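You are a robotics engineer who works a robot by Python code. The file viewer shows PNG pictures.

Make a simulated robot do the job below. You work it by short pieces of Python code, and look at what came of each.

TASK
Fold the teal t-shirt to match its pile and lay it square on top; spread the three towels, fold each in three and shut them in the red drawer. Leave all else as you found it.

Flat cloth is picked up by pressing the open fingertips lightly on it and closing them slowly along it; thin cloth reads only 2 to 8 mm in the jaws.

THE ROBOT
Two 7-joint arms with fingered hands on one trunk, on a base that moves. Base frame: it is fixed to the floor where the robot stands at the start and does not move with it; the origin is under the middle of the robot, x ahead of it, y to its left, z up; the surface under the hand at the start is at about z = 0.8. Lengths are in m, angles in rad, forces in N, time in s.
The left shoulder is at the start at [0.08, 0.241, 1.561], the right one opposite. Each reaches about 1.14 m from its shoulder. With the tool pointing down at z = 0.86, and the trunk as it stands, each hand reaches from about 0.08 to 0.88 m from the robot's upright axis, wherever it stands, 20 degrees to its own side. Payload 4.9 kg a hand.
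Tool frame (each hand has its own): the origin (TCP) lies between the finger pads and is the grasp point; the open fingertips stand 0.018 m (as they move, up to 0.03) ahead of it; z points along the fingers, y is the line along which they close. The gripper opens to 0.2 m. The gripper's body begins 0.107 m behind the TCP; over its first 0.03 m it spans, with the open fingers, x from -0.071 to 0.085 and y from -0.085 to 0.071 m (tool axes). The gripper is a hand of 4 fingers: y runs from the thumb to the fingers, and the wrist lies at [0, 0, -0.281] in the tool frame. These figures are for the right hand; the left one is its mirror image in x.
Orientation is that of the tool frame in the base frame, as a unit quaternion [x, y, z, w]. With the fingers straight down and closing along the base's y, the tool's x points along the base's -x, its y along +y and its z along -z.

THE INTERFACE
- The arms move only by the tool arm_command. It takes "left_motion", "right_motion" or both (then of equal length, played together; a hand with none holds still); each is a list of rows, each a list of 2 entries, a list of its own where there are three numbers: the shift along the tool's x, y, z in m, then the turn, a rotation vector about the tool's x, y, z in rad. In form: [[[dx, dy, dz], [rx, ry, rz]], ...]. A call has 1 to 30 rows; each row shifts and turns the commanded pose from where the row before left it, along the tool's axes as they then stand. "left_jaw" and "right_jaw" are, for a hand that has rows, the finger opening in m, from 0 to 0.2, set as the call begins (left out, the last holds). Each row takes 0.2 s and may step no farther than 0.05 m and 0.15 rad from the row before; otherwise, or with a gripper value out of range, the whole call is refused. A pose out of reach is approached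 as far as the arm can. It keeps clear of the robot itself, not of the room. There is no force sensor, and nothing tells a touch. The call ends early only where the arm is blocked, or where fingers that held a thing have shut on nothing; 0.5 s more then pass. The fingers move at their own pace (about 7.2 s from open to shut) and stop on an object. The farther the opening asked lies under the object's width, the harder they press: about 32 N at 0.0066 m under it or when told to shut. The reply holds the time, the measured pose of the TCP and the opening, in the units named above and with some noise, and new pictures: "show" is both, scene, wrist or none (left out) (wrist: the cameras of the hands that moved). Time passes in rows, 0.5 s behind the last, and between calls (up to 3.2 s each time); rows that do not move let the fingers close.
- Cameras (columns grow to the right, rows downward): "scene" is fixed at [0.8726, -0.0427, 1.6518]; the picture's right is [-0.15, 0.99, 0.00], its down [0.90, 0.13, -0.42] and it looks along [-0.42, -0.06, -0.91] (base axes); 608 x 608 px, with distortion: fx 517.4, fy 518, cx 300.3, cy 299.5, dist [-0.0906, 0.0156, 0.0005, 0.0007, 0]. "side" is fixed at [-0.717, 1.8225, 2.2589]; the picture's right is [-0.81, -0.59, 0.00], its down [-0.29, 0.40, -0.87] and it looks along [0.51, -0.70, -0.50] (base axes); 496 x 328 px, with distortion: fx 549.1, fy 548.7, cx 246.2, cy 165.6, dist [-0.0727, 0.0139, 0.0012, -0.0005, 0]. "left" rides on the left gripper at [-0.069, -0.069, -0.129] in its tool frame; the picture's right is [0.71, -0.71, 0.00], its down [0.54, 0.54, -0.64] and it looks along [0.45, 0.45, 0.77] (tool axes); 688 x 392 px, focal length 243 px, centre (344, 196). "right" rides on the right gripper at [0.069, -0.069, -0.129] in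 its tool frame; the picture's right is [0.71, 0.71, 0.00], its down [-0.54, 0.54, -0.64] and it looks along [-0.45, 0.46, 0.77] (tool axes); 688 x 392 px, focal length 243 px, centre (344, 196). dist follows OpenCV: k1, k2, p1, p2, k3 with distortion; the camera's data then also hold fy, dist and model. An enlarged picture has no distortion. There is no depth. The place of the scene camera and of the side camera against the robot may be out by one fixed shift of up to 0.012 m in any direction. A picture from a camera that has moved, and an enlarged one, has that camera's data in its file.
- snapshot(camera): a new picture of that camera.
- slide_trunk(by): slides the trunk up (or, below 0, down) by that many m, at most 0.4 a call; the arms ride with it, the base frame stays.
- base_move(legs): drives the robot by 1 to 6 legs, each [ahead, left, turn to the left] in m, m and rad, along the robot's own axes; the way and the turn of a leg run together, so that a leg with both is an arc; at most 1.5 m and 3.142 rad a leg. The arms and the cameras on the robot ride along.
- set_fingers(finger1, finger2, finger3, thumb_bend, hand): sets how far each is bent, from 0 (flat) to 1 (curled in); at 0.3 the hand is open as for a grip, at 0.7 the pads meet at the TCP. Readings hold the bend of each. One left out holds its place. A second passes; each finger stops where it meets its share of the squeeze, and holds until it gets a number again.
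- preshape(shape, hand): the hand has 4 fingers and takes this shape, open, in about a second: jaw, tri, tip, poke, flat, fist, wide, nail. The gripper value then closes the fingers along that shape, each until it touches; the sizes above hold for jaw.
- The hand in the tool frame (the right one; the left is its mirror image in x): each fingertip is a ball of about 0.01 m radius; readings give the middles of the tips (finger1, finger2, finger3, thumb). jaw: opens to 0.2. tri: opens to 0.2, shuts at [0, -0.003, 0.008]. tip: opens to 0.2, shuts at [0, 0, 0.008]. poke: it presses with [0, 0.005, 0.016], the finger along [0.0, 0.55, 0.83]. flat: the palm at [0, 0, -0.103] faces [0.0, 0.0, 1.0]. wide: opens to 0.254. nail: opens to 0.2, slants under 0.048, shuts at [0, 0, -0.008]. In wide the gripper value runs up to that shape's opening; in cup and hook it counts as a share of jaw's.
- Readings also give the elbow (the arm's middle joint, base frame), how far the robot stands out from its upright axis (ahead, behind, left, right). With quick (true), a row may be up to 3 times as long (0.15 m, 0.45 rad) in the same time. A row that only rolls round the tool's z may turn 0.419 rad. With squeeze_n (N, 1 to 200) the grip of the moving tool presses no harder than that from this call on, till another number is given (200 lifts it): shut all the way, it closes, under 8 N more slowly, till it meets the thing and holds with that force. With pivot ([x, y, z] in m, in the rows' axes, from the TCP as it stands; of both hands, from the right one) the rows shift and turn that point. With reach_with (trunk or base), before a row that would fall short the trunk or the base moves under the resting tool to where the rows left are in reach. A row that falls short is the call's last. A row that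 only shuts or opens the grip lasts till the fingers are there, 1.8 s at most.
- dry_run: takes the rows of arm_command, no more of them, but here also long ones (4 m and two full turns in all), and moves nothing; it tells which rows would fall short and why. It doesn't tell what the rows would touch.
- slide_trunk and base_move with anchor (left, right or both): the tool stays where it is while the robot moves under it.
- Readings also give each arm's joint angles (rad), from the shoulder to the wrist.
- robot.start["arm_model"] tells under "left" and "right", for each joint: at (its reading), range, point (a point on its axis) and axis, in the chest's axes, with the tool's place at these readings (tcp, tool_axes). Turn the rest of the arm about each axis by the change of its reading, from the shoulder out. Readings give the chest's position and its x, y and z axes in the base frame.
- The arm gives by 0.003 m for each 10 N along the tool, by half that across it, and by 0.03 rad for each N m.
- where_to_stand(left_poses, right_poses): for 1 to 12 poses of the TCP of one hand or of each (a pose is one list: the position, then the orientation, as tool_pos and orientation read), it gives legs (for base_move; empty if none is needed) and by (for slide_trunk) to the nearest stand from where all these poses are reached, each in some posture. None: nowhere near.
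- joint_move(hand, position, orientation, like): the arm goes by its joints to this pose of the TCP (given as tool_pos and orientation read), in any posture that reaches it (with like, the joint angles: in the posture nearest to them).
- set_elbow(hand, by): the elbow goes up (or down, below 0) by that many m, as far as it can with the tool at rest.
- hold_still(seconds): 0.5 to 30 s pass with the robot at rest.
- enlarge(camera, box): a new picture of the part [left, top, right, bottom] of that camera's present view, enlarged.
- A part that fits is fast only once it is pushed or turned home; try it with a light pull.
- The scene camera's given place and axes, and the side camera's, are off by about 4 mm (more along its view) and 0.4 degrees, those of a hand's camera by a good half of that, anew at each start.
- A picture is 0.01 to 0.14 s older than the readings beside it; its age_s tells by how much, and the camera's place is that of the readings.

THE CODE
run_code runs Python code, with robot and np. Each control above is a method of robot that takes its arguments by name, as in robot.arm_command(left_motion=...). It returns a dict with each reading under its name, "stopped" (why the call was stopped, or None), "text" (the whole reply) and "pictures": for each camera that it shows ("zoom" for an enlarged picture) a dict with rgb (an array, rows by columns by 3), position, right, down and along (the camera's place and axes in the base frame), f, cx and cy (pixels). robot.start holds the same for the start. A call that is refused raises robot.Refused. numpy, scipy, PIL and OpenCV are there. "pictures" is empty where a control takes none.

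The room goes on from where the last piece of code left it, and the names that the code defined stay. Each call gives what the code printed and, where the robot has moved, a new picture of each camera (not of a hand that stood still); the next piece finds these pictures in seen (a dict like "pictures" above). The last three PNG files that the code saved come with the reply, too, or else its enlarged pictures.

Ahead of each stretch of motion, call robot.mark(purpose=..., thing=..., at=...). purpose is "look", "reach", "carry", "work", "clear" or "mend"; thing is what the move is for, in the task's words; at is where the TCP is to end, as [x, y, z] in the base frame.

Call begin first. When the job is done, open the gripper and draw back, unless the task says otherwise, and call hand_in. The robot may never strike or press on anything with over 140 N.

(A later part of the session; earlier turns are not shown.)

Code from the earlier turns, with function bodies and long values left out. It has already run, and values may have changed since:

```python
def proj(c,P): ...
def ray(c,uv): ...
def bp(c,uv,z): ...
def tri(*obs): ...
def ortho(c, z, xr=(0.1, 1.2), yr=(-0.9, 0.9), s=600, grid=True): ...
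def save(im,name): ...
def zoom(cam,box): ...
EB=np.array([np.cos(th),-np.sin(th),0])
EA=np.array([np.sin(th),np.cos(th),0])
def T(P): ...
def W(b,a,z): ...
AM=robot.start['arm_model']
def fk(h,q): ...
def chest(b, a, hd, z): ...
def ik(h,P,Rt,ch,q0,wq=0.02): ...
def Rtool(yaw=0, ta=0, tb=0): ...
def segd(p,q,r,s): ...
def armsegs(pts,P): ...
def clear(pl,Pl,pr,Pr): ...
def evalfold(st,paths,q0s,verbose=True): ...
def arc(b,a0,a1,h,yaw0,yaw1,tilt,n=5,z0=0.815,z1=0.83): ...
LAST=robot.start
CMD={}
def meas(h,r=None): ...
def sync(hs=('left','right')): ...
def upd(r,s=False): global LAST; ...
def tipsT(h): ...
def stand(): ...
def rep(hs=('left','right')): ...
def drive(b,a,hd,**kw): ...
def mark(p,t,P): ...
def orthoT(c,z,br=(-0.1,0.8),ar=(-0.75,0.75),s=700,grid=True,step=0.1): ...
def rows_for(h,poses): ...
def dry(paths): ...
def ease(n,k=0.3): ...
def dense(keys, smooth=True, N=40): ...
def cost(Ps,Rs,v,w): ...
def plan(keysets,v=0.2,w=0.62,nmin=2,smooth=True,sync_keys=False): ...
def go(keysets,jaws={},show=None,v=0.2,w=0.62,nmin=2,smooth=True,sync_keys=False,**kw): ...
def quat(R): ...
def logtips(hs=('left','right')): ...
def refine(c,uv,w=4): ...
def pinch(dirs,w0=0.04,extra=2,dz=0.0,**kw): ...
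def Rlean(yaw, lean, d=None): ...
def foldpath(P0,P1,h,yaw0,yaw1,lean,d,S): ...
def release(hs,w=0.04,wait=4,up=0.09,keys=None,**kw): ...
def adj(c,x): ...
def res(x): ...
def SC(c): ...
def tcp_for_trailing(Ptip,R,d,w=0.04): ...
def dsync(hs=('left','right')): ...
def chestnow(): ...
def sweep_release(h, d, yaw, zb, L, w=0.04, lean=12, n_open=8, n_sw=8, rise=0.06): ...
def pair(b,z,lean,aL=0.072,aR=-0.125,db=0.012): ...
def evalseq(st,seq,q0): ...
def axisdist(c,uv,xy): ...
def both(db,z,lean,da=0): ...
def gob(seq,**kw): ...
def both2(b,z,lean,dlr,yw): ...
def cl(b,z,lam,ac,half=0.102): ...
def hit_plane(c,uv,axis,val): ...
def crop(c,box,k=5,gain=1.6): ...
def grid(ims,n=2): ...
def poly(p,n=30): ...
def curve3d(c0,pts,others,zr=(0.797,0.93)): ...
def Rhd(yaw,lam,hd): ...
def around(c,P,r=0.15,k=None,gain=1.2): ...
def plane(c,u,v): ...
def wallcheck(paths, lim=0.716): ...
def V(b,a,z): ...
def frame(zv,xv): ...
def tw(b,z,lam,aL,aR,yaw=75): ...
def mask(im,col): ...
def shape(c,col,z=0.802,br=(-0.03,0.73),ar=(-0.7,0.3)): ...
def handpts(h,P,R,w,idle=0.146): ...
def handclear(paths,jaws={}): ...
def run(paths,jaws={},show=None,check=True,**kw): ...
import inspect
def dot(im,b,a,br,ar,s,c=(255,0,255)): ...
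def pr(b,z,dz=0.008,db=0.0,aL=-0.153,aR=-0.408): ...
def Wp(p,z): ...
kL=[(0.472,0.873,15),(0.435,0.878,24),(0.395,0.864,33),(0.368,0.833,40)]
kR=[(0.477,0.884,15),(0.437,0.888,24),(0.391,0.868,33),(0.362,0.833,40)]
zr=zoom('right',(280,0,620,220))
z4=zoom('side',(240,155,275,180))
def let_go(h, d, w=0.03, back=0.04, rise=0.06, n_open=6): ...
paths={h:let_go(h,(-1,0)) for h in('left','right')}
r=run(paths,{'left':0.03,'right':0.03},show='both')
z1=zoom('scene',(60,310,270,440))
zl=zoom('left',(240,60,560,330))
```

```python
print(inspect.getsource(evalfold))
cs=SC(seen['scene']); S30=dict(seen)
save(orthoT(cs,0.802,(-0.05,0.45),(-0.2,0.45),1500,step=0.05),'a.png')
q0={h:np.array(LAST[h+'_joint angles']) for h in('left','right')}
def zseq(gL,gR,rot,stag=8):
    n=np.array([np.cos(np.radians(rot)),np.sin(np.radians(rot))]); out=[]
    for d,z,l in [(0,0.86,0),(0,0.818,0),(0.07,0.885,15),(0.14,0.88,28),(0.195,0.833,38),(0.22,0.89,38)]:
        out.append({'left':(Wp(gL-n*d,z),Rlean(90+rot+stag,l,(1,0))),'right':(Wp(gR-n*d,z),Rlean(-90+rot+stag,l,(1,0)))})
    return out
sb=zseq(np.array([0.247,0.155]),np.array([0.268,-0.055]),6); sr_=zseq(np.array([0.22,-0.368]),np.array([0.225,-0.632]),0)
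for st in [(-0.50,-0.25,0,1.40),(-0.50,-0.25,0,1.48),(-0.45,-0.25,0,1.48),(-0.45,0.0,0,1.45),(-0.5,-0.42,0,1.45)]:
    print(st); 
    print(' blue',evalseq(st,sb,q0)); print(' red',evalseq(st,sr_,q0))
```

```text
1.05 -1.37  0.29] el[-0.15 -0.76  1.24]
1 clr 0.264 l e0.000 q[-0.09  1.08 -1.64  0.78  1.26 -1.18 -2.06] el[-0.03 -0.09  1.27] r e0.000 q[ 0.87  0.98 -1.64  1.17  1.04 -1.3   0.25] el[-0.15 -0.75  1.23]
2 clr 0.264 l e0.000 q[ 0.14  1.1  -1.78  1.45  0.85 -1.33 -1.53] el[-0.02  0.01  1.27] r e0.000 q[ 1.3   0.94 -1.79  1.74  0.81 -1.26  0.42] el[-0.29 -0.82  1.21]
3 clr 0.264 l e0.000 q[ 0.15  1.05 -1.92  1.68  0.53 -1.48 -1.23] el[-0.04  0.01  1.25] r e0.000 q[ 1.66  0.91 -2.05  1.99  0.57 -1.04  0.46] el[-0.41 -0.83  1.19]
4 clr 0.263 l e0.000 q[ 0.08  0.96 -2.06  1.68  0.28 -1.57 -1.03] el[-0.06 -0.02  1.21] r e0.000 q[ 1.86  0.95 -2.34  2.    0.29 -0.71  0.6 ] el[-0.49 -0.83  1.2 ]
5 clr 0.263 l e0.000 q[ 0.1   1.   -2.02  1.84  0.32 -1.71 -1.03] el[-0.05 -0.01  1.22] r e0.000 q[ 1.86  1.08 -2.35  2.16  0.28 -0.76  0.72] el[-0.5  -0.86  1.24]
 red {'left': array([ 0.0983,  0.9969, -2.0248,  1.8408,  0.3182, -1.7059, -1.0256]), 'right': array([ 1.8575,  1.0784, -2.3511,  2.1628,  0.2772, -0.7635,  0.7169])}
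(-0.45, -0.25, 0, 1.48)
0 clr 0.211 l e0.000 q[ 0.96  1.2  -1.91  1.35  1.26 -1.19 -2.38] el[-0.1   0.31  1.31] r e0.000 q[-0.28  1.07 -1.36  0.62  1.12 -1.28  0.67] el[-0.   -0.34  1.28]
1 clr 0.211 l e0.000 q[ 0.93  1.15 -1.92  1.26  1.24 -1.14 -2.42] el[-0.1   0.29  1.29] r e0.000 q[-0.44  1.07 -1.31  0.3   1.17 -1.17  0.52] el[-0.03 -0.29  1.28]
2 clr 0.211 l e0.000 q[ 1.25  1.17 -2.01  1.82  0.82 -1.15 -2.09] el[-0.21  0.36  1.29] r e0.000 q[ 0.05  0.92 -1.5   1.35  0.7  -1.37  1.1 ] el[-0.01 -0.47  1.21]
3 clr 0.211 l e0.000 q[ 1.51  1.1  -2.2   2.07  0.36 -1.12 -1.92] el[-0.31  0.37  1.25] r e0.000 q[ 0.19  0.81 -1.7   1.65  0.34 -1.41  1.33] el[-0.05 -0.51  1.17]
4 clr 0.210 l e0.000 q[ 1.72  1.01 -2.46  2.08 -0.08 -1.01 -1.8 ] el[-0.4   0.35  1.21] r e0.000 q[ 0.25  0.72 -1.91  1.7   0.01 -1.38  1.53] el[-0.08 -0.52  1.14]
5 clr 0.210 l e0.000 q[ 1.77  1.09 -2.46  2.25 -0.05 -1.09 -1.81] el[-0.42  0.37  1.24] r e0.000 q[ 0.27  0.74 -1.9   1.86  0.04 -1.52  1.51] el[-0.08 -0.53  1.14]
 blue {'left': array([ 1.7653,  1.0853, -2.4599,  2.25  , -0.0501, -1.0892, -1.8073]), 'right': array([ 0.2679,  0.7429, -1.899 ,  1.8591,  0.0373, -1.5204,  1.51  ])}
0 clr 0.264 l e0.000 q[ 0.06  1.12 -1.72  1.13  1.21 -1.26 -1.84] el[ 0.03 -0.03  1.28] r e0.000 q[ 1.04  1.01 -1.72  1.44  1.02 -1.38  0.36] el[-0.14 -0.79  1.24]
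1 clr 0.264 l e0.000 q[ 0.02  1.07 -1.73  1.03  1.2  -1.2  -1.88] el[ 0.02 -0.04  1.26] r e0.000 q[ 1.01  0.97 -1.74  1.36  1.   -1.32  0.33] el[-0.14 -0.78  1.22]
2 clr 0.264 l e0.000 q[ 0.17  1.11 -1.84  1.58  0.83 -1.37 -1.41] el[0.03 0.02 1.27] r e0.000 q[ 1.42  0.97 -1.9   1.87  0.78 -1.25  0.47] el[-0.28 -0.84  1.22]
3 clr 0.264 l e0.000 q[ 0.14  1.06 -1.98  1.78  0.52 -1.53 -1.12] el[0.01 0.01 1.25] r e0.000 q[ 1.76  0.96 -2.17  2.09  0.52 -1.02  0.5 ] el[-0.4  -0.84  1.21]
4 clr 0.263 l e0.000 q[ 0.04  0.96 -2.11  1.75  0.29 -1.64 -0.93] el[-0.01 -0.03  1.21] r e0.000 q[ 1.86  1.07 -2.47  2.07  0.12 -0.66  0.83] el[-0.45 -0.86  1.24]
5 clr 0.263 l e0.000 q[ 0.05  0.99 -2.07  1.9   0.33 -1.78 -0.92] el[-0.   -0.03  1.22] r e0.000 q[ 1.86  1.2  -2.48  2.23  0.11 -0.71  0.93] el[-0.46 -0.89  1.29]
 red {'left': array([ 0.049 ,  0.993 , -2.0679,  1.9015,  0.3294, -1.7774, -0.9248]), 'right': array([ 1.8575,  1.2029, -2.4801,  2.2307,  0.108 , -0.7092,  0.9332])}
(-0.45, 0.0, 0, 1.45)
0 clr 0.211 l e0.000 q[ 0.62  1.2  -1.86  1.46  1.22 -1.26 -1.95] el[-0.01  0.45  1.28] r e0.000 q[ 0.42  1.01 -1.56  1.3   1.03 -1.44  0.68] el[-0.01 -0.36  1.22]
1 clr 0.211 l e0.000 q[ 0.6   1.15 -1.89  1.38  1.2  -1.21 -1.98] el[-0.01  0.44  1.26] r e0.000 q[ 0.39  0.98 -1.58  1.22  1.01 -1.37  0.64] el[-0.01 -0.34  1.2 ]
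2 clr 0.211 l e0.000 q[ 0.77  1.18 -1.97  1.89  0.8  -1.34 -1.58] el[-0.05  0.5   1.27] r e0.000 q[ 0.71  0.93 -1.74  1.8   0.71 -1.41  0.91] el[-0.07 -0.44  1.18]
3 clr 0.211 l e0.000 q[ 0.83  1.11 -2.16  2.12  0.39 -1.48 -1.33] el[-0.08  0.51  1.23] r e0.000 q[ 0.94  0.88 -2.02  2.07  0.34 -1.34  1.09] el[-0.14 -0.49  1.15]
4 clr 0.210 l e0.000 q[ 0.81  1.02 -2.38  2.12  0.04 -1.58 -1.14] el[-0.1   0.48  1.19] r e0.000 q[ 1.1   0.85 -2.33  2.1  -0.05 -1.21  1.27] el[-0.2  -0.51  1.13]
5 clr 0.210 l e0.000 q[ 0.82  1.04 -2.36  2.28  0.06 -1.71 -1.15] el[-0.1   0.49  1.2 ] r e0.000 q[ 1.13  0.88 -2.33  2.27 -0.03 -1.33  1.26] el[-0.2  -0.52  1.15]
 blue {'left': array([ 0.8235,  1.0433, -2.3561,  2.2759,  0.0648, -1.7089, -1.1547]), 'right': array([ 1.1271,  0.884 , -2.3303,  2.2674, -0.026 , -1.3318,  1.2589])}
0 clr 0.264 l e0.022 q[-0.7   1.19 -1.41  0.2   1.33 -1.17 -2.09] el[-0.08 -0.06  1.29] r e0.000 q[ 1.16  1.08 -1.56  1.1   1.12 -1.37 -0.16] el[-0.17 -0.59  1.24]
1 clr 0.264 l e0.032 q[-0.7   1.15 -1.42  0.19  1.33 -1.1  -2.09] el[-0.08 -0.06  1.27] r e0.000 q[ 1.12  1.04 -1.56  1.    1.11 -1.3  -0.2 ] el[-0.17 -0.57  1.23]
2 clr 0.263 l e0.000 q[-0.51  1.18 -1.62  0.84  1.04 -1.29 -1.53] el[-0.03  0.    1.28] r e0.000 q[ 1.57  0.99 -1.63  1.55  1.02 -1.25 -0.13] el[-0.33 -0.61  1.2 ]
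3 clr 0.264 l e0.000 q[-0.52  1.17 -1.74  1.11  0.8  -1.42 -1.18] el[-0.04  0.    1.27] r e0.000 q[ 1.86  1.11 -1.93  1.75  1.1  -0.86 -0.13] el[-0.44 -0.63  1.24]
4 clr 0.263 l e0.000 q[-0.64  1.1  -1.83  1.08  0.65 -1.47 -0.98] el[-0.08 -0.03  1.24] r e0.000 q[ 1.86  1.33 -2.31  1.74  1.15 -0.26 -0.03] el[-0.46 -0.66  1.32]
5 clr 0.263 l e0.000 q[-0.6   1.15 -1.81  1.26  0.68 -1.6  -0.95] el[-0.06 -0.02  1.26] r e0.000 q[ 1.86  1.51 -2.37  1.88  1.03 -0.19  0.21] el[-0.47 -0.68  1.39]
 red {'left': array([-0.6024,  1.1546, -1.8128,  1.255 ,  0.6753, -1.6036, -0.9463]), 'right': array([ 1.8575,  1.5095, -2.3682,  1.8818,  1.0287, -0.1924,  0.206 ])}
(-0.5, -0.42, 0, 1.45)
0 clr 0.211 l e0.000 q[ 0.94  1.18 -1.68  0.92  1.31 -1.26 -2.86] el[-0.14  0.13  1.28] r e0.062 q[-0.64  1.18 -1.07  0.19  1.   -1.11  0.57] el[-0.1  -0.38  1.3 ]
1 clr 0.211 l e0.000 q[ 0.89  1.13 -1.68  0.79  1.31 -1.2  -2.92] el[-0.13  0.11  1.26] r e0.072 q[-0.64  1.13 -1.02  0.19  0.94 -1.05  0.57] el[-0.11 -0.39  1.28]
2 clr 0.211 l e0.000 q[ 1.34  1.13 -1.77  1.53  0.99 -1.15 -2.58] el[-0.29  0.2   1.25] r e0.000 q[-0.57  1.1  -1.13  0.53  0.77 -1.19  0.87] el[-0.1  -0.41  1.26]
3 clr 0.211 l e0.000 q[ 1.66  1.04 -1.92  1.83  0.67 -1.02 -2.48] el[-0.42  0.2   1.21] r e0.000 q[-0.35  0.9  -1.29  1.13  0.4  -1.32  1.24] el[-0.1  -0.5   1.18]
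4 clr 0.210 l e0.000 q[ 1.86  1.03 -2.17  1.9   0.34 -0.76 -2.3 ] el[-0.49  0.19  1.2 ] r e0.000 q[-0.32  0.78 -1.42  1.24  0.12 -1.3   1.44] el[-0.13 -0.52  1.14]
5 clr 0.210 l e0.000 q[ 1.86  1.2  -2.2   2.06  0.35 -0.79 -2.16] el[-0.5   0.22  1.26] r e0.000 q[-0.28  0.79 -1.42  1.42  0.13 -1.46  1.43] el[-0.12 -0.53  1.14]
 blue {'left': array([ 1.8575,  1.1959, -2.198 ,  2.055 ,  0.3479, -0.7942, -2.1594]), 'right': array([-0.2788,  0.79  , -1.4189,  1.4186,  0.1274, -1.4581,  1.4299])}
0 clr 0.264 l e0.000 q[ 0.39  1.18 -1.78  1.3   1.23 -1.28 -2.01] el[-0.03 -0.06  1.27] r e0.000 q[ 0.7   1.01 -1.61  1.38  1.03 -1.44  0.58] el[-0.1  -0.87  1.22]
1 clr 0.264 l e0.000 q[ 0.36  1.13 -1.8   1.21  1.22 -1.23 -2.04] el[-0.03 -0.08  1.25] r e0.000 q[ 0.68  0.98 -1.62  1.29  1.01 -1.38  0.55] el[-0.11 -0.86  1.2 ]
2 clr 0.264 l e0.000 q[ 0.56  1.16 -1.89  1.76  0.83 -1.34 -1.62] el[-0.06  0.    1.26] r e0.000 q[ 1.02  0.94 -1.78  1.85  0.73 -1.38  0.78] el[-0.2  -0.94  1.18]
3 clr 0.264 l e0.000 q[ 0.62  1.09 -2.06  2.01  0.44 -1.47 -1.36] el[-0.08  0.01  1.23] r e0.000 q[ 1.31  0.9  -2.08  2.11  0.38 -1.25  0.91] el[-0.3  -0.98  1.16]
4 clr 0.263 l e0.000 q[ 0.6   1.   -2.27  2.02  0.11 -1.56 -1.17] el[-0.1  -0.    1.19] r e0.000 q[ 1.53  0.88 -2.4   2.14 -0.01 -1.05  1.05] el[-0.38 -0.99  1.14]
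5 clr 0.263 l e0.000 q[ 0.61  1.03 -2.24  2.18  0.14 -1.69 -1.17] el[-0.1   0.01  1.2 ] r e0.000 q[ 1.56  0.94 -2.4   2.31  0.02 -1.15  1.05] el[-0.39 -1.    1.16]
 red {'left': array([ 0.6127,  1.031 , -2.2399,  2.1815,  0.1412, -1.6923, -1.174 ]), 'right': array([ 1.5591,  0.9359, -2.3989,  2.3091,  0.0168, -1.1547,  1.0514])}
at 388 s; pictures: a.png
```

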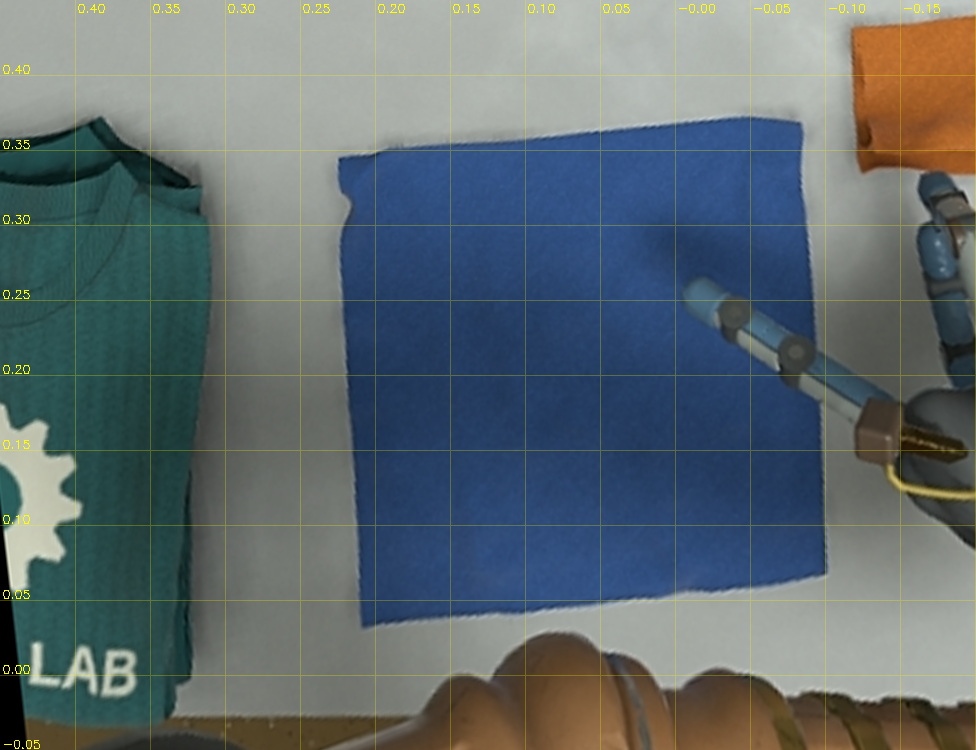

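```python
sb=zseq(np.array([0.247,0.135]),np.array([0.266,-0.052]),5.8,10); sr_=zseq(np.array([0.22,-0.368]),np.array([0.225,-0.632]),0,7)
qq=evalseq((-0.50,0.0,0,1.363),sb,q0); print()
qq=evalseq((-0.54,-0.44,0,1.363),sr_,qq)
```

```text
0 clr 0.188 l e0.000 q[ 0.55  1.27 -1.71  1.4   1.3  -1.39 -1.97] el[-0.04  0.43  1.23] r e0.000 q[ 0.36  1.13 -1.47  1.25  1.12 -1.52  0.6 ] el[-0.03 -0.34  1.18]
1 clr 0.188 l e0.000 q[ 0.53  1.22 -1.74  1.34  1.27 -1.34 -1.99] el[-0.04  0.42  1.21] r e0.000 q[ 0.34  1.09 -1.49  1.18  1.1  -1.46  0.57] el[-0.03 -0.33  1.16]
2 clr 0.188 l e0.000 q[ 0.69  1.26 -1.8   1.86  0.95 -1.44 -1.61] el[-0.07  0.48  1.22] r e0.000 q[ 0.63  1.03 -1.58  1.78  0.85 -1.49  0.84] el[-0.09 -0.43  1.14]
3 clr 0.187 l e0.000 q[ 0.73  1.22 -1.96  2.13  0.59 -1.56 -1.34] el[-0.09  0.49  1.2 ] r e0.000 q[ 0.86  0.95 -1.8   2.1   0.52 -1.43  0.99] el[-0.16 -0.49  1.1 ]
4 clr 0.187 l e0.000 q[ 0.71  1.13 -2.18  2.19  0.25 -1.67 -1.15] el[-0.1   0.47  1.15] r e0.000 q[ 1.04  0.89 -2.11  2.2   0.15 -1.29  1.13] el[-0.22 -0.51  1.07]
5 clr 0.187 l e0.000 q[ 0.71  1.16 -2.12  2.33  0.31 -1.79 -1.15] el[-0.09  0.47  1.17] r e0.000 q[ 1.05  0.92 -2.07  2.34  0.19 -1.42  1.13] el[-0.22 -0.52  1.08]

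0 clr 0.264 l e0.000 q[ 0.41  1.14 -1.51  1.3   1.14 -1.52 -2.14] el[-0.07 -0.07  1.18] r e0.000 q[ 0.61  1.09 -1.47  1.35  1.09 -1.56  0.6 ] el[-0.11 -0.88  1.16]
1 clr 0.264 l e0.000 q[ 0.39  1.1  -1.53  1.23  1.11 -1.46 -2.16] el[-0.08 -0.08  1.16] r e0.000 q[ 0.6   1.05 -1.49  1.29  1.06 -1.5   0.57] el[-0.11 -0.87  1.15]
2 clr 0.264 l e0.000 q[ 0.61  1.09 -1.63  1.79  0.84 -1.55 -1.84] el[-0.11 -0.01  1.15] r e0.000 q[ 0.9   0.99 -1.59  1.85  0.83 -1.52  0.79] el[-0.19 -0.95  1.12]
3 clr 0.264 l e0.000 q[ 0.72  1.03 -1.83  2.08  0.5  -1.61 -1.63] el[-0.15  0.02  1.13] r e0.000 q[ 1.16  0.92 -1.84  2.16  0.51 -1.43  0.91] el[-0.28 -0.99  1.09]
4 clr 0.264 l e0.000 q[ 0.76  0.98 -2.1   2.16  0.15 -1.62 -1.45] el[-0.17  0.02  1.1 ] r e0.000 q[ 1.38  0.9  -2.18  2.25  0.14 -1.24  1.04] el[-0.36 -1.    1.07]
5 clr 0.264 l e0.000 q[ 0.76  1.   -2.04  2.3   0.2  -1.76 -1.45] el[-0.17  0.03  1.11] r e0.000 q[ 1.39  0.94 -2.15  2.4   0.19 -1.36  1.04] el[-0.36 -1.02  1.08]
at 388 s; pictures: none, as the robot has not moved
```

```python
rot=5.8; st0=9
g={'left':np.array([0.247,0.135]),'right':np.array([0.266,-0.053])}
mark('reach','blue towel',Wp(g['left'],0.86))
drive(-0.50,0.0,0); dsync(); rep()
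Rv={'left':Rtool(90+rot+st0),'right':Rtool(-90+rot+st0)}
r=go({h:[(Wp(g[h]-np.array([0.06,0]),0.905),Rlean((90 if h=='left' else -90)+rot+st0,10,(1,0))),(Wp(g[h],0.865),Rv[h])] for h in g},jaws={'left':0.05,'right':0.05},v=0.16,show='both'); rep()
print(tipsT('left'),tipsT('right'))
iL=orthoT(r['pictures']['left'],0.802,(0.0,0.47),(-0.1,0.37),1200,step=0.05); iR=orthoT(r['pictures']['right'],0.802,(0.0,0.47),(-0.2,0.27),1200,step=0.05)
save(np.hstack([iL[:560,:560],iR[:560,:560]]),'a.png')
z4=zoom('side',(130,150,310,270)); save(z4['rgb'],'c.png')
```

```text
t 390.6 stand [-0.497 -0.     0.268  1.363]
left T [0.0521 0.1363 0.9012] err(b,a,z) [-0.0001  0.0007  0.0002] rot err 0.000 w 0.0323 bend [0.0, 0.64, 0.0, 0.64] q [0.581, 1.499, -2.267, 2.354, 0.401, -1.567, -0.902] el [-0.04  0.46  1.3 ]
right T [ 0.0478 -0.1157  0.9018] err(b,a,z) [ 0.0003  0.0001 -0.0004] rot err 0.000 w 0.0314 bend [0.0, 0.64, 0.0, 0.64] q [1.115, 1.014, -2.121, 2.407, 0.155, -1.428, 1.243] el [-0.22 -0.55  1.11]
t 393.6 stand [-0.497 -0.     0.268  1.363]
left T [0.2467 0.1357 0.8651] err(b,a,z) [-0.0003  0.0007  0.0001] rot err 0.002 w 0.0508 bend [0.0, 0.6, 0.0, 0.6] q [0.492, 1.489, -1.96, 1.428, 1.536, -1.171, -1.936] el [-0.02  0.42  1.31]
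right T [ 0.2663 -0.053   0.8646] err(b,a,z) [ 0.0003 -0.     -0.0004] rot err 0.006 w 0.0505 bend [0.0, 0.6, 0.0, 0.6] q [0.389, 1.154, -1.494, 1.297, 1.143, -1.52, 0.648] el [-0.02 -0.36  1.18]
[[ 0.2095  0.2775  0.8775]
 [ 0.2137  0.1272  0.8571]
 [ 0.2838 -0.005   0.8784]
 [ 0.2798  0.1441  0.8578]] [[ 0.2287  0.0877  0.878 ]
 [ 0.3002 -0.044   0.8564]
 [ 0.3044 -0.1943  0.8774]
 [ 0.2339 -0.0619  0.8568]]
at 394 s; pictures: scene, right, left, side, a.png, c.png
```

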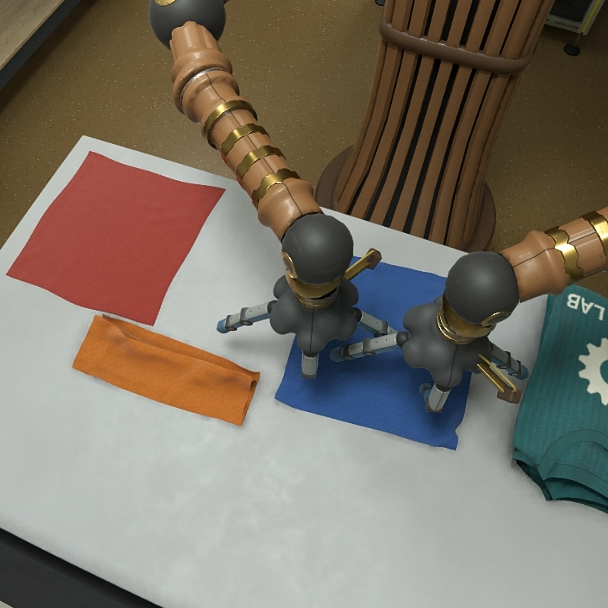

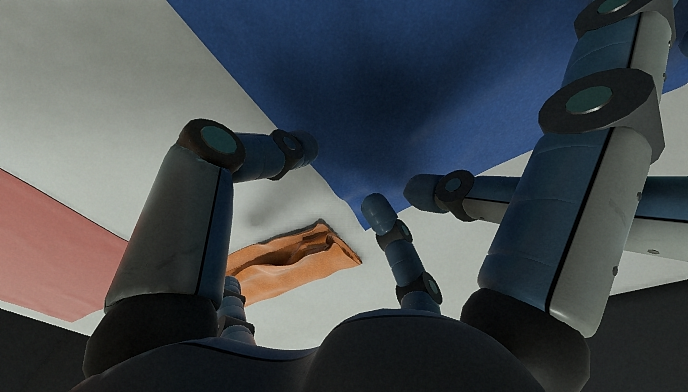

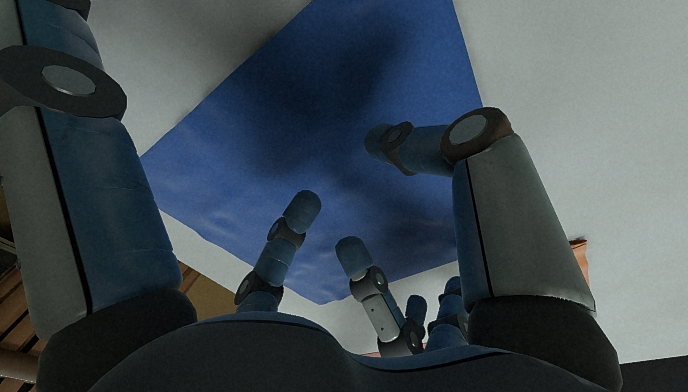

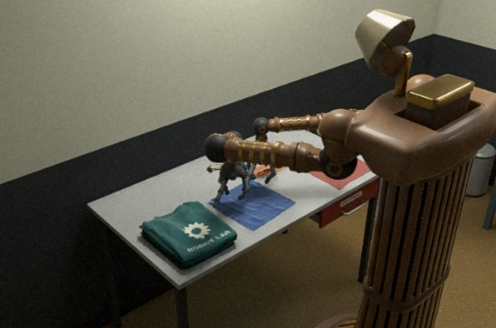

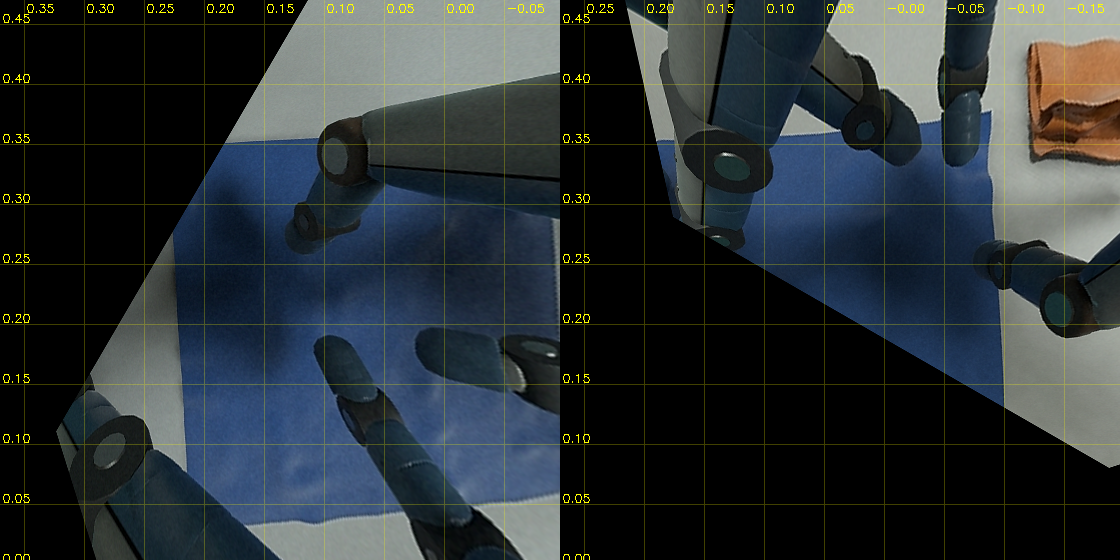

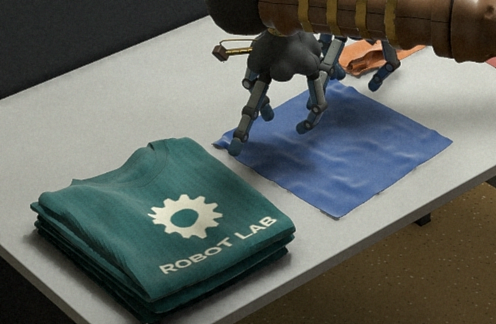

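```python
def uvec(d): return np.array([np.cos(np.radians(d)),np.sin(np.radians(d))])
Y0={'left':90,'right':-90}
def ridge_pinch(g,rot,st0,st1,w0,z,extra=4):
    n=int(round(w0/0.028/0.2)); paths={}
    for h in g:
        N=g[h]-uvec(rot+st0)*(w0/2+0.01); p=[]
        for i in range(n+extra):
            s=min(1,(i+1)/n); ph=rot+st0+(st1-st0)*s; rr=w0/2+0.01-(w0/2-0.001)*s
            p.append((Wp(N+uvec(ph)*rr,z),Rtool(Y0[h]+ph)))
        paths[h]=p
    print('hand clearance %.3f'%handclear(paths))
    return run(paths,{h:0.0 for h in g})
mark('reach','blue towel',Wp(g['left'],0.8168))
r=go({h:[(Wp(g[h],0.8168),Rv[h])] for h in g},v=0.08); rep()
r=ridge_pinch(g,rot,st0,21,0.05,0.8168); rep()
mark('work','blue towel',W(0.05,0.115,0.833))
P0={h:T(CMD[h][0])[:2] for h in g}; nn=uvec(rot)
r=go({h:[(Wp(P0[h]-nn*0.004,0.838),Rlean(Y0[h]+rot+19,2,(1,0))),(Wp(P0[h]-nn*0.022,0.863),Rlean(Y0[h]+rot+14,8,(1,0)))] for h in g},v=0.1,show='both'); rep()
save(orthoT(SC(r['pictures']['scene']),0.802,(-0.05,0.45),(-0.2,0.45),1500,step=0.05),'b.png')
z4=zoom('side',(195,160,305,235)); save(z4['rgb'],'a.png')
```

```text
t 394.9 stand [-0.497 -0.     0.268  1.362]
left T [0.2474 0.1355 0.8188] err(b,a,z) [0.0004 0.0005 0.002 ] rot err 0.004 w 0.0515 bend [0.0, 0.61, 0.0, 0.6] q [0.466, 1.429, -1.995, 1.36, 1.504, -1.126, -1.955] el [-0.02  0.41  1.28]
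right T [ 0.2659 -0.0529  0.8188] err(b,a,z) [-0.0001  0.0001  0.002 ] rot err 0.004 w 0.0511 bend [0.0, 0.6, 0.0, 0.6] q [0.367, 1.112, -1.52, 1.223, 1.119, -1.457, 0.616] el [-0.03 -0.34  1.17]
hand clearance 0.008
t 398.0 stand [-0.497 -0.     0.268  1.362]
left T [0.224  0.1315 0.8208] err(b,a,z) [0.0011 0.0005 0.004 ] rot err 0.006 w 0.0 bend [0.19, 0.69, 0.2, 0.7] q [0.499, 1.429, -1.995, 1.449, 1.461, -1.131, -1.677] el [-0.02  0.42  1.28]
right T [ 0.2427 -0.057   0.8191] err(b,a,z) [ 0.0008 -0.      0.0023] rot err 0.009 w 0.0 bend [0.21, 0.71, 0.21, 0.7] q [0.419, 1.117, -1.574, 1.323, 1.122, -1.457, 0.478] el [-0.03 -0.36  1.17]
t 399.3 stand [-0.497 -0.     0.268  1.363]
left T [0.2005 0.1295 0.863 ] err(b,a,z) [-0.0005  0.0007  0.    ] rot err 0.006 w 0.0 bend [0.25, 0.69, 0.26, 0.7] q [0.543, 1.532, -2.028, 1.693, 1.307, -1.115, -1.555] el [-0.02  0.44  1.33]
right T [ 0.2203 -0.0594  0.8631] err(b,a,z) [ 0.0002 -0.0002  0.0001] rot err 0.005 w 0.0 bend [0.27, 0.78, 0.27, 0.89] q [0.553, 1.112, -1.588, 1.602, 1.016, -1.464, 0.717] el [-0.06 -0.41  1.16]
at 401 s; pictures: scene, right, left, side, b.png, a.png
```

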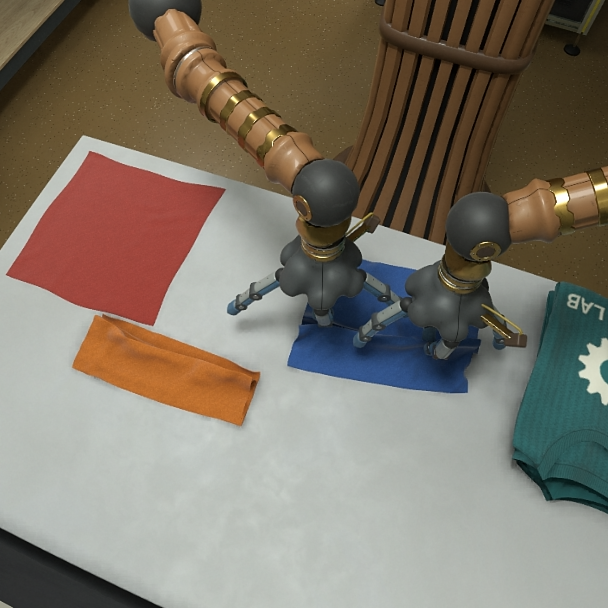

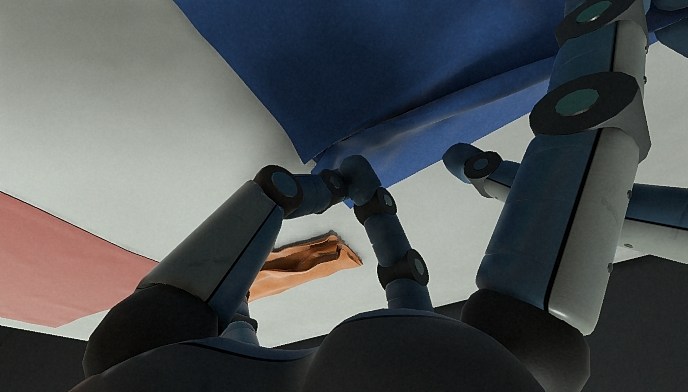

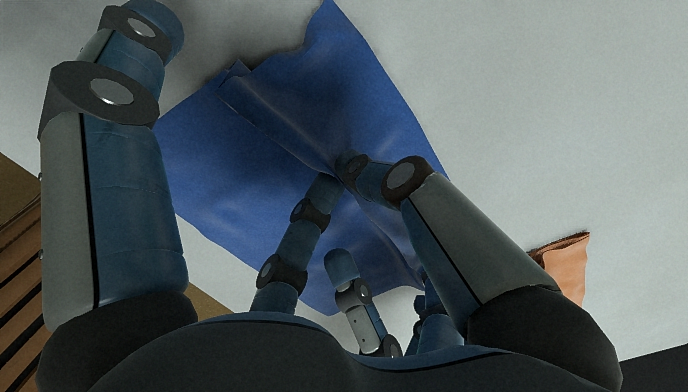

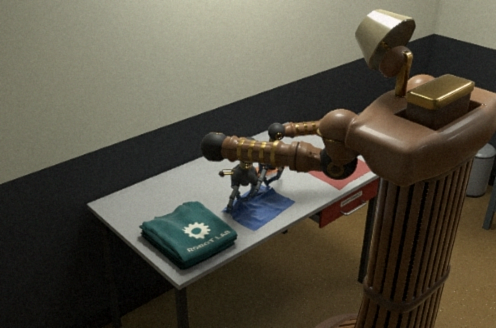

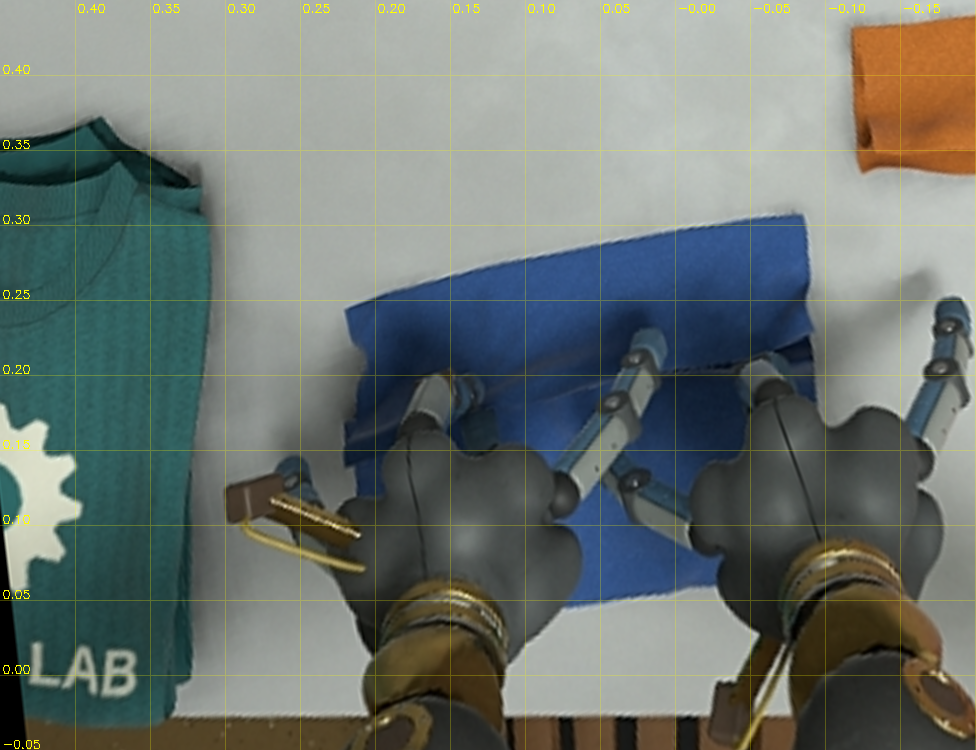

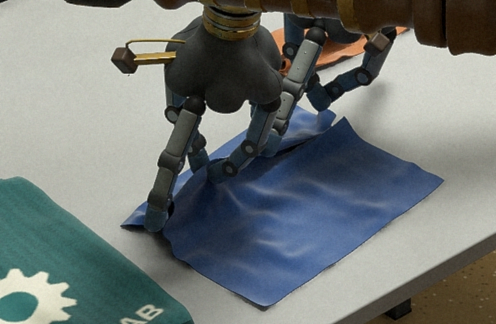

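```python
zr=zoom('right',(220,40,560,240)); zl=zoom('left',(180,0,440,200))
save(np.vstack([zr['rgb'],zl['rgb']]),'a.png')
save(orthoT(zr,0.803,(0.14,0.34),(-0.13,0.07),3500,step=0.02),'b.png')
z4=zoom('side',(250,175,290,202)); z5=zoom('side',(218,192,258,219)); save(np.vstack([z4['rgb'],z5['rgb']]),'c.png')
print(LAST['right_fingertips'])
```

```text
[[0.1153, 0.0001, 0.0078], [0.0141, -0.0124, -0.0058], [-0.1135, -0.0008, 0.0067], [-0.0005, 0.0126, -0.0038]]
at 405 s; pictures: a.png, b.png, c.png
```

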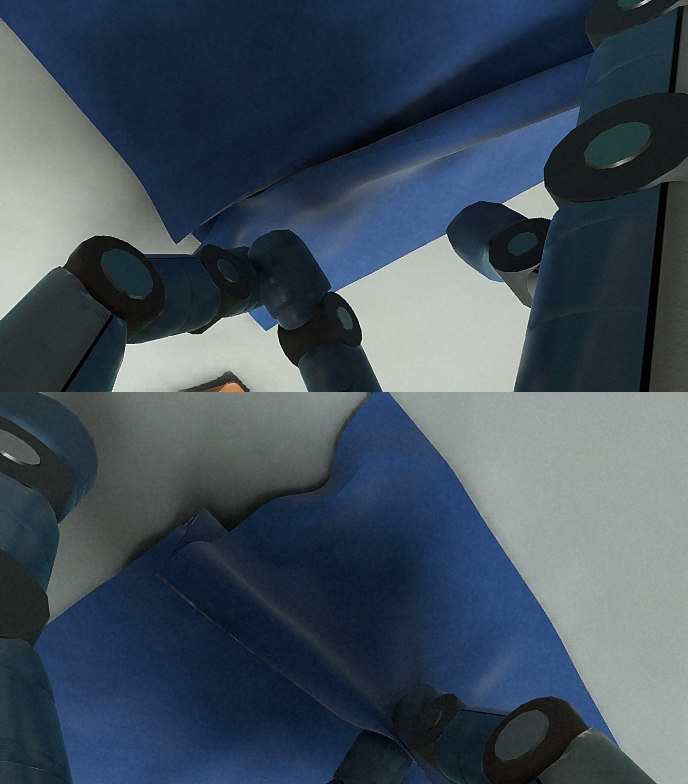

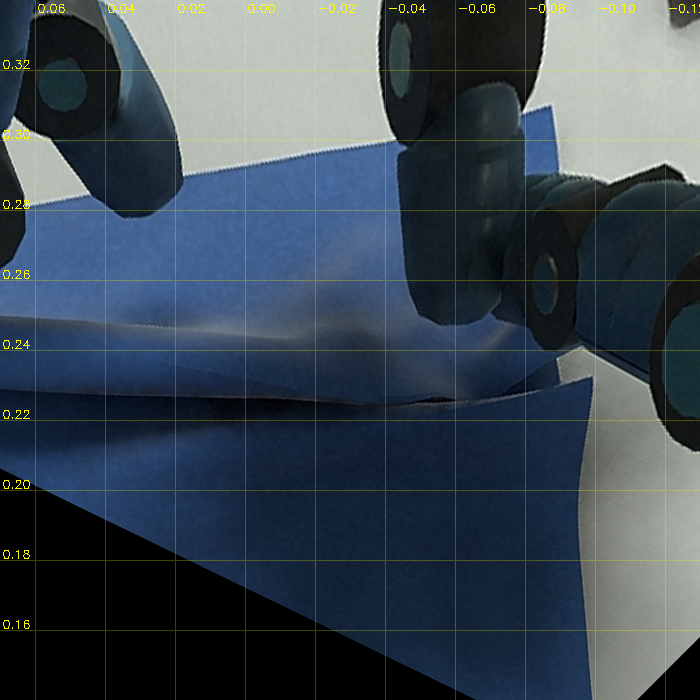

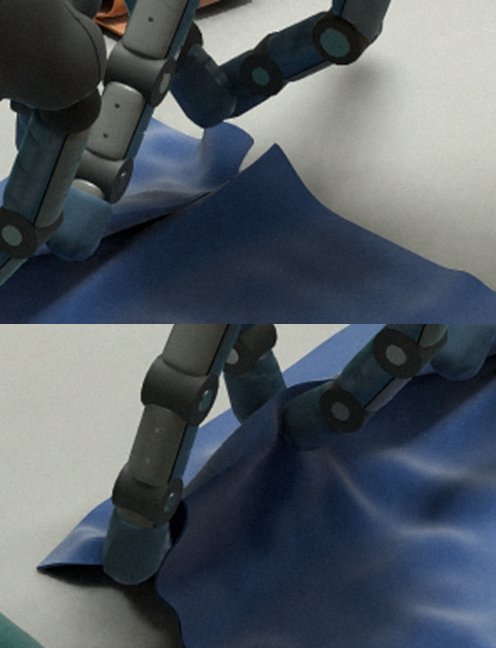

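```python
zs_=zoom('scene',(275,285,375,385)); save(zs_['rgb'],'a.png')
zr2=zoom('right',(280,120,400,215)); 
b_=lambda im,g=1.7: np.clip(255*(im/255.)**(1/g),0,255).astype(np.uint8)
save(b_(zr2['rgb']),'b.png'); save(b_(z4['rgb']),'c.png')
```

```text
at 405 s; pictures: a.png, b.png, c.png
```

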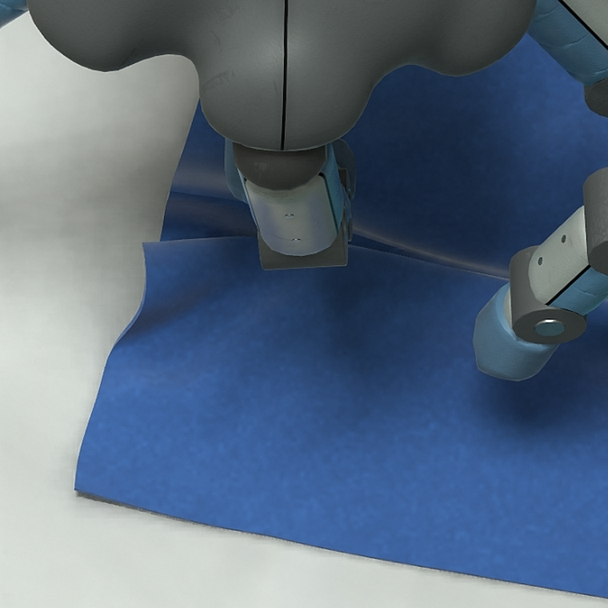

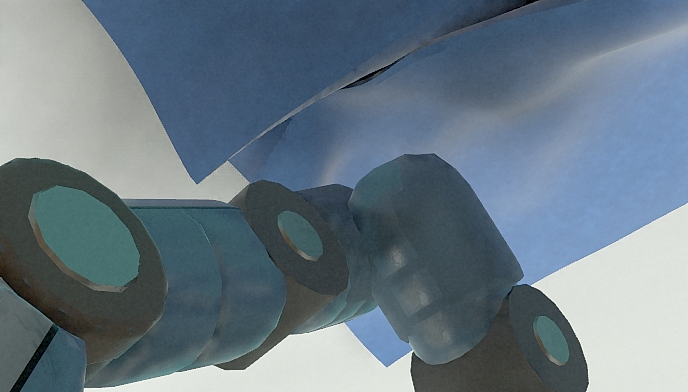

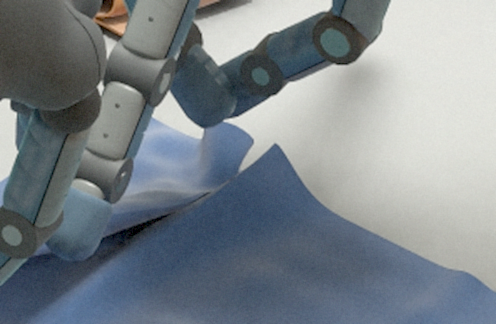

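```python
Zs=SC(zs_)
for o in [((Zs,(173,186)),(zr2,(197,183))),((Zs,(173,186)),(z4,(277,145))),((zr2,(197,183)),(z4,(277,145))),((Zs,(145,243)),(z4,(248,135))),((Zs,(145,243)),(z4,(225,122))),((Zs,(76,490)),(zr2,(388,366))),((Zs,(160,241)),(zr2,(230,160)))]:
    p,e=tri(*o); print(T(p),e)
for uv in [(145,243),(200,238),(255,238),(350,245),(450,270),(145,300),(115,345),(173,186),(240,196),(370,235)]:
    print(uv,[hit_plane(Zs,uv,2,z).round(3) for z in (0.802,0.815,0.825)])
```

```text
[ 0.2185 -0.0886  0.8243] [0.0012, 0.0012]
[ 0.2217 -0.086   0.8301] [0.0006, 0.0006]
[ 0.2182 -0.0862  0.8299] [0.0034, 0.0034]
[ 0.2398 -0.0876  0.8259] [0.0009, 0.0009]
[ 0.2448 -0.0835  0.833 ] [0.0044, 0.0044]
[ 0.3084 -0.0844  0.8046] [0.0016, 0.0016]
[ 0.2289 -0.088   0.8055] [0.0005, 0.0005]
(145, 243) [array([ 0.23 , -0.092,  0.802]), array([ 0.235, -0.09 ,  0.815]), array([ 0.239, -0.089,  0.825])]
(200, 238) [array([ 0.223, -0.077,  0.802]), array([ 0.228, -0.076,  0.815]), array([ 0.232, -0.074,  0.825])]
(255, 238) [array([ 0.217, -0.062,  0.802]), array([ 0.222, -0.061,  0.815]), array([ 0.226, -0.06 ,  0.825])]
(350, 245) [array([ 0.209, -0.035,  0.802]), array([ 0.214, -0.034,  0.815]), array([ 0.218, -0.033,  0.825])]
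(450, 270) [array([ 0.206, -0.005,  0.802]), array([ 0.211, -0.005,  0.815]), array([ 0.216, -0.004,  0.825])]
(145, 300) [array([ 0.247, -0.086,  0.802]), array([ 0.252, -0.084,  0.815]), array([ 0.255, -0.082,  0.825])]
(115, 345) [array([ 0.263, -0.089,  0.802]), array([ 0.268, -0.087,  0.815]), array([ 0.271, -0.085,  0.825])]
(173, 186) [array([ 0.21 , -0.091,  0.802]), array([ 0.215, -0.089,  0.815]), array([ 0.219, -0.087,  0.825])]
(240, 196) [array([ 0.206, -0.071,  0.802]), array([ 0.211, -0.069,  0.815]), array([ 0.215, -0.068,  0.825])]
(370, 235) [array([ 0.204, -0.031,  0.802]), array([ 0.209, -0.03 ,  0.815]), array([ 0.213, -0.029,  0.825])]
at 405 s; pictures: none, as the robot has not moved
```

```python
gr=np.array([0.222,-0.056])
mark('mend','blue towel',Wp(gr,0.818))
r=go({'right':[(Wp(gr,0.862),Rlean(-71,3,(1,0))),(Wp(gr,0.85),Rtool(-72)),(Wp(gr,0.818),Rtool(-72))]},jaws={'right':0.036},v=0.04,nmin=13); rep(('right',)); print(LAST['right_fingertips'])
r=run({'right':[CMD['right']]*9},{'right':0.0},squeeze_n=10); rep(('right',))
r=go({'right':[(Wp(gr+[0,0],0.84),Rlean(-72,3,(1,0))),(Wp(gr+[-0.003,-0.003],0.86),Rlean(-73,8,(1,0)))]},v=0.1,show='both'); rep(); print(LAST['right_fingertips'])
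save(orthoT(SC(r['pictures']['scene']),0.802,(-0.05,0.45),(-0.2,0.45),1500,step=0.05),'b.png')
z4=zoom('side',(195,160,305,235)); save(b_(z4['rgb'],1.3),'a.png')
```

```text
t 407.8 stand [-0.497 -0.     0.268  1.362]
right T [ 0.2221 -0.0565  0.8194] err(b,a,z) [ 0.0001 -0.0005  0.0014] rot err 0.006 w 0.0361 bend [0.0, 0.63, 0.0, 0.63] q [0.45, 1.096, -1.58, 1.398, 1.1, -1.485, 0.66] el [-0.04 -0.37  1.16]
[[0.1432, -0.0001, -0.0114], [0.0007, 0.0275, 0.0081], [-0.1463, -0.0002, -0.0124], [0.0009, -0.0286, 0.0079]]
t 411.4 stand [-0.497 -0.     0.268  1.362]
right T [ 0.2225 -0.0559  0.8207] err(b,a,z) [0.0005 0.0001 0.0027] rot err 0.005 w 0.0 bend [0.26, 0.69, 0.26, 0.7] q [0.452, 1.098, -1.578, 1.4, 1.098, -1.485, 0.661] el [-0.04 -0.37  1.16]
t 412.5 stand [-0.497 -0.     0.268  1.362]
left T [0.2008 0.1293 0.8634] err(b,a,z) [-0.0003  0.0005  0.0004] rot err 0.004 w 0.0 bend [0.26, 0.69, 0.26, 0.7] q [0.543, 1.534, -2.026, 1.691, 1.311, -1.115, -1.557] el [-0.02  0.44  1.33]
right T [ 0.2189 -0.0591  0.86  ] err(b,a,z) [-0.0001 -0.0001  0.    ] rot err 0.002 w 0.0 bend [0.26, 0.69, 0.26, 0.7] q [0.555, 1.107, -1.59, 1.606, 1.005, -1.464, 0.773] el [-0.06 -0.41  1.16]
[[0.1161, -0.0005, 0.0054], [0.0002, 0.0101, 0.0091], [-0.1163, -0.0001, 0.0061], [0.0002, -0.0081, 0.0095]]
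at 414 s; pictures: scene, right, side, b.png, a.png
```

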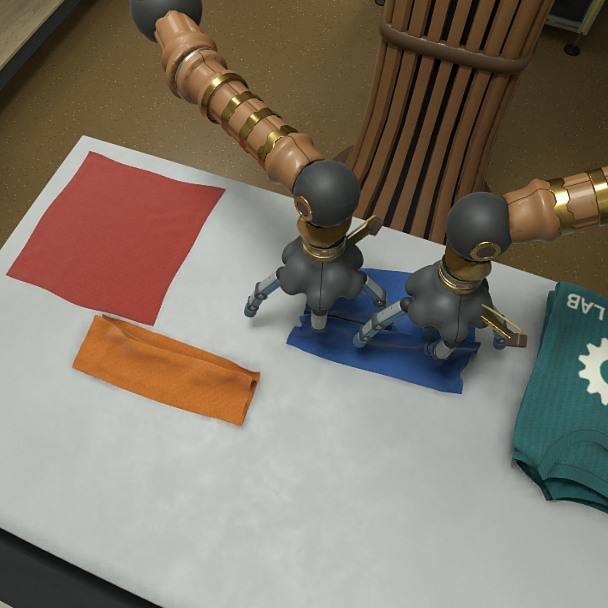

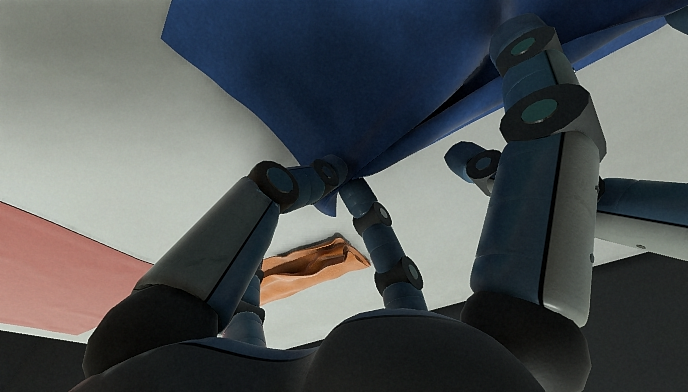

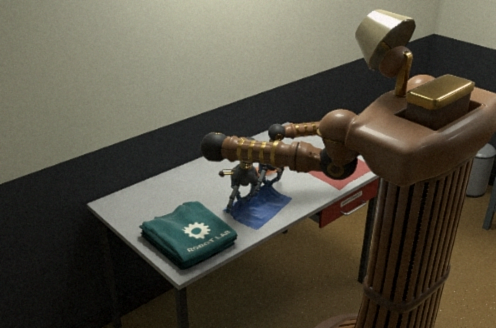

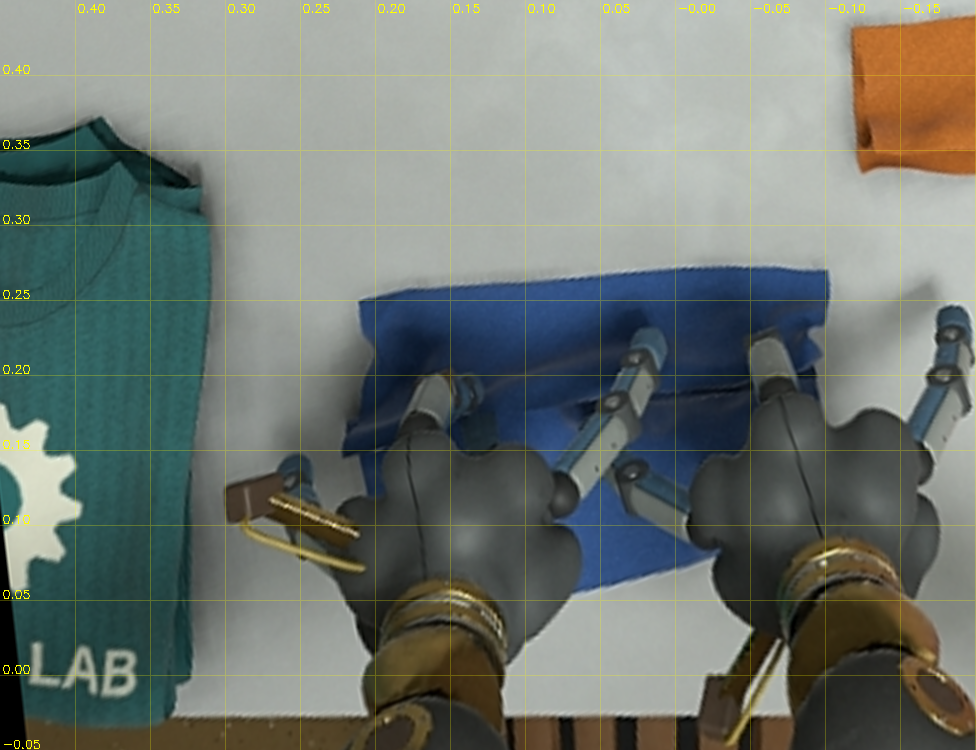

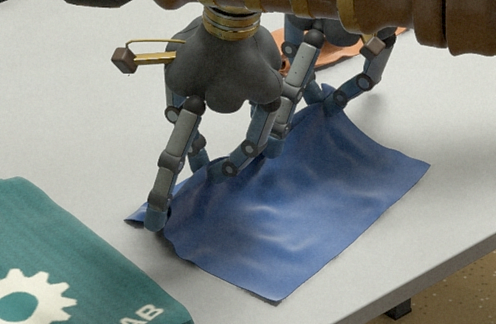

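```python
print(hit_plane(z4,(278,305),2,0.803),hit_plane(z4,(431,165),2,0.803),hit_plane(z4,(350,240),2,0.803))
print(hit_plane(r['pictures']['right'],(162,38),2,0.803))
cl_=robot.snapshot(camera='left')['pictures']['left']
save(b_(orthoT(cl_,0.802,(-0.03,0.30),(-0.15,0.3),2000,step=0.02),1.4),'a.png')
save(b_(cl_['rgb'],1.4),'b.png')
```

```text
[0.0385 0.1866 0.803 ] [ 0.1156 -0.1174  0.803 ] [0.0719 0.0514 0.803 ]
[ 0.1072 -0.1142  0.803 ]
at 416 s; pictures: a.png, b.png
```

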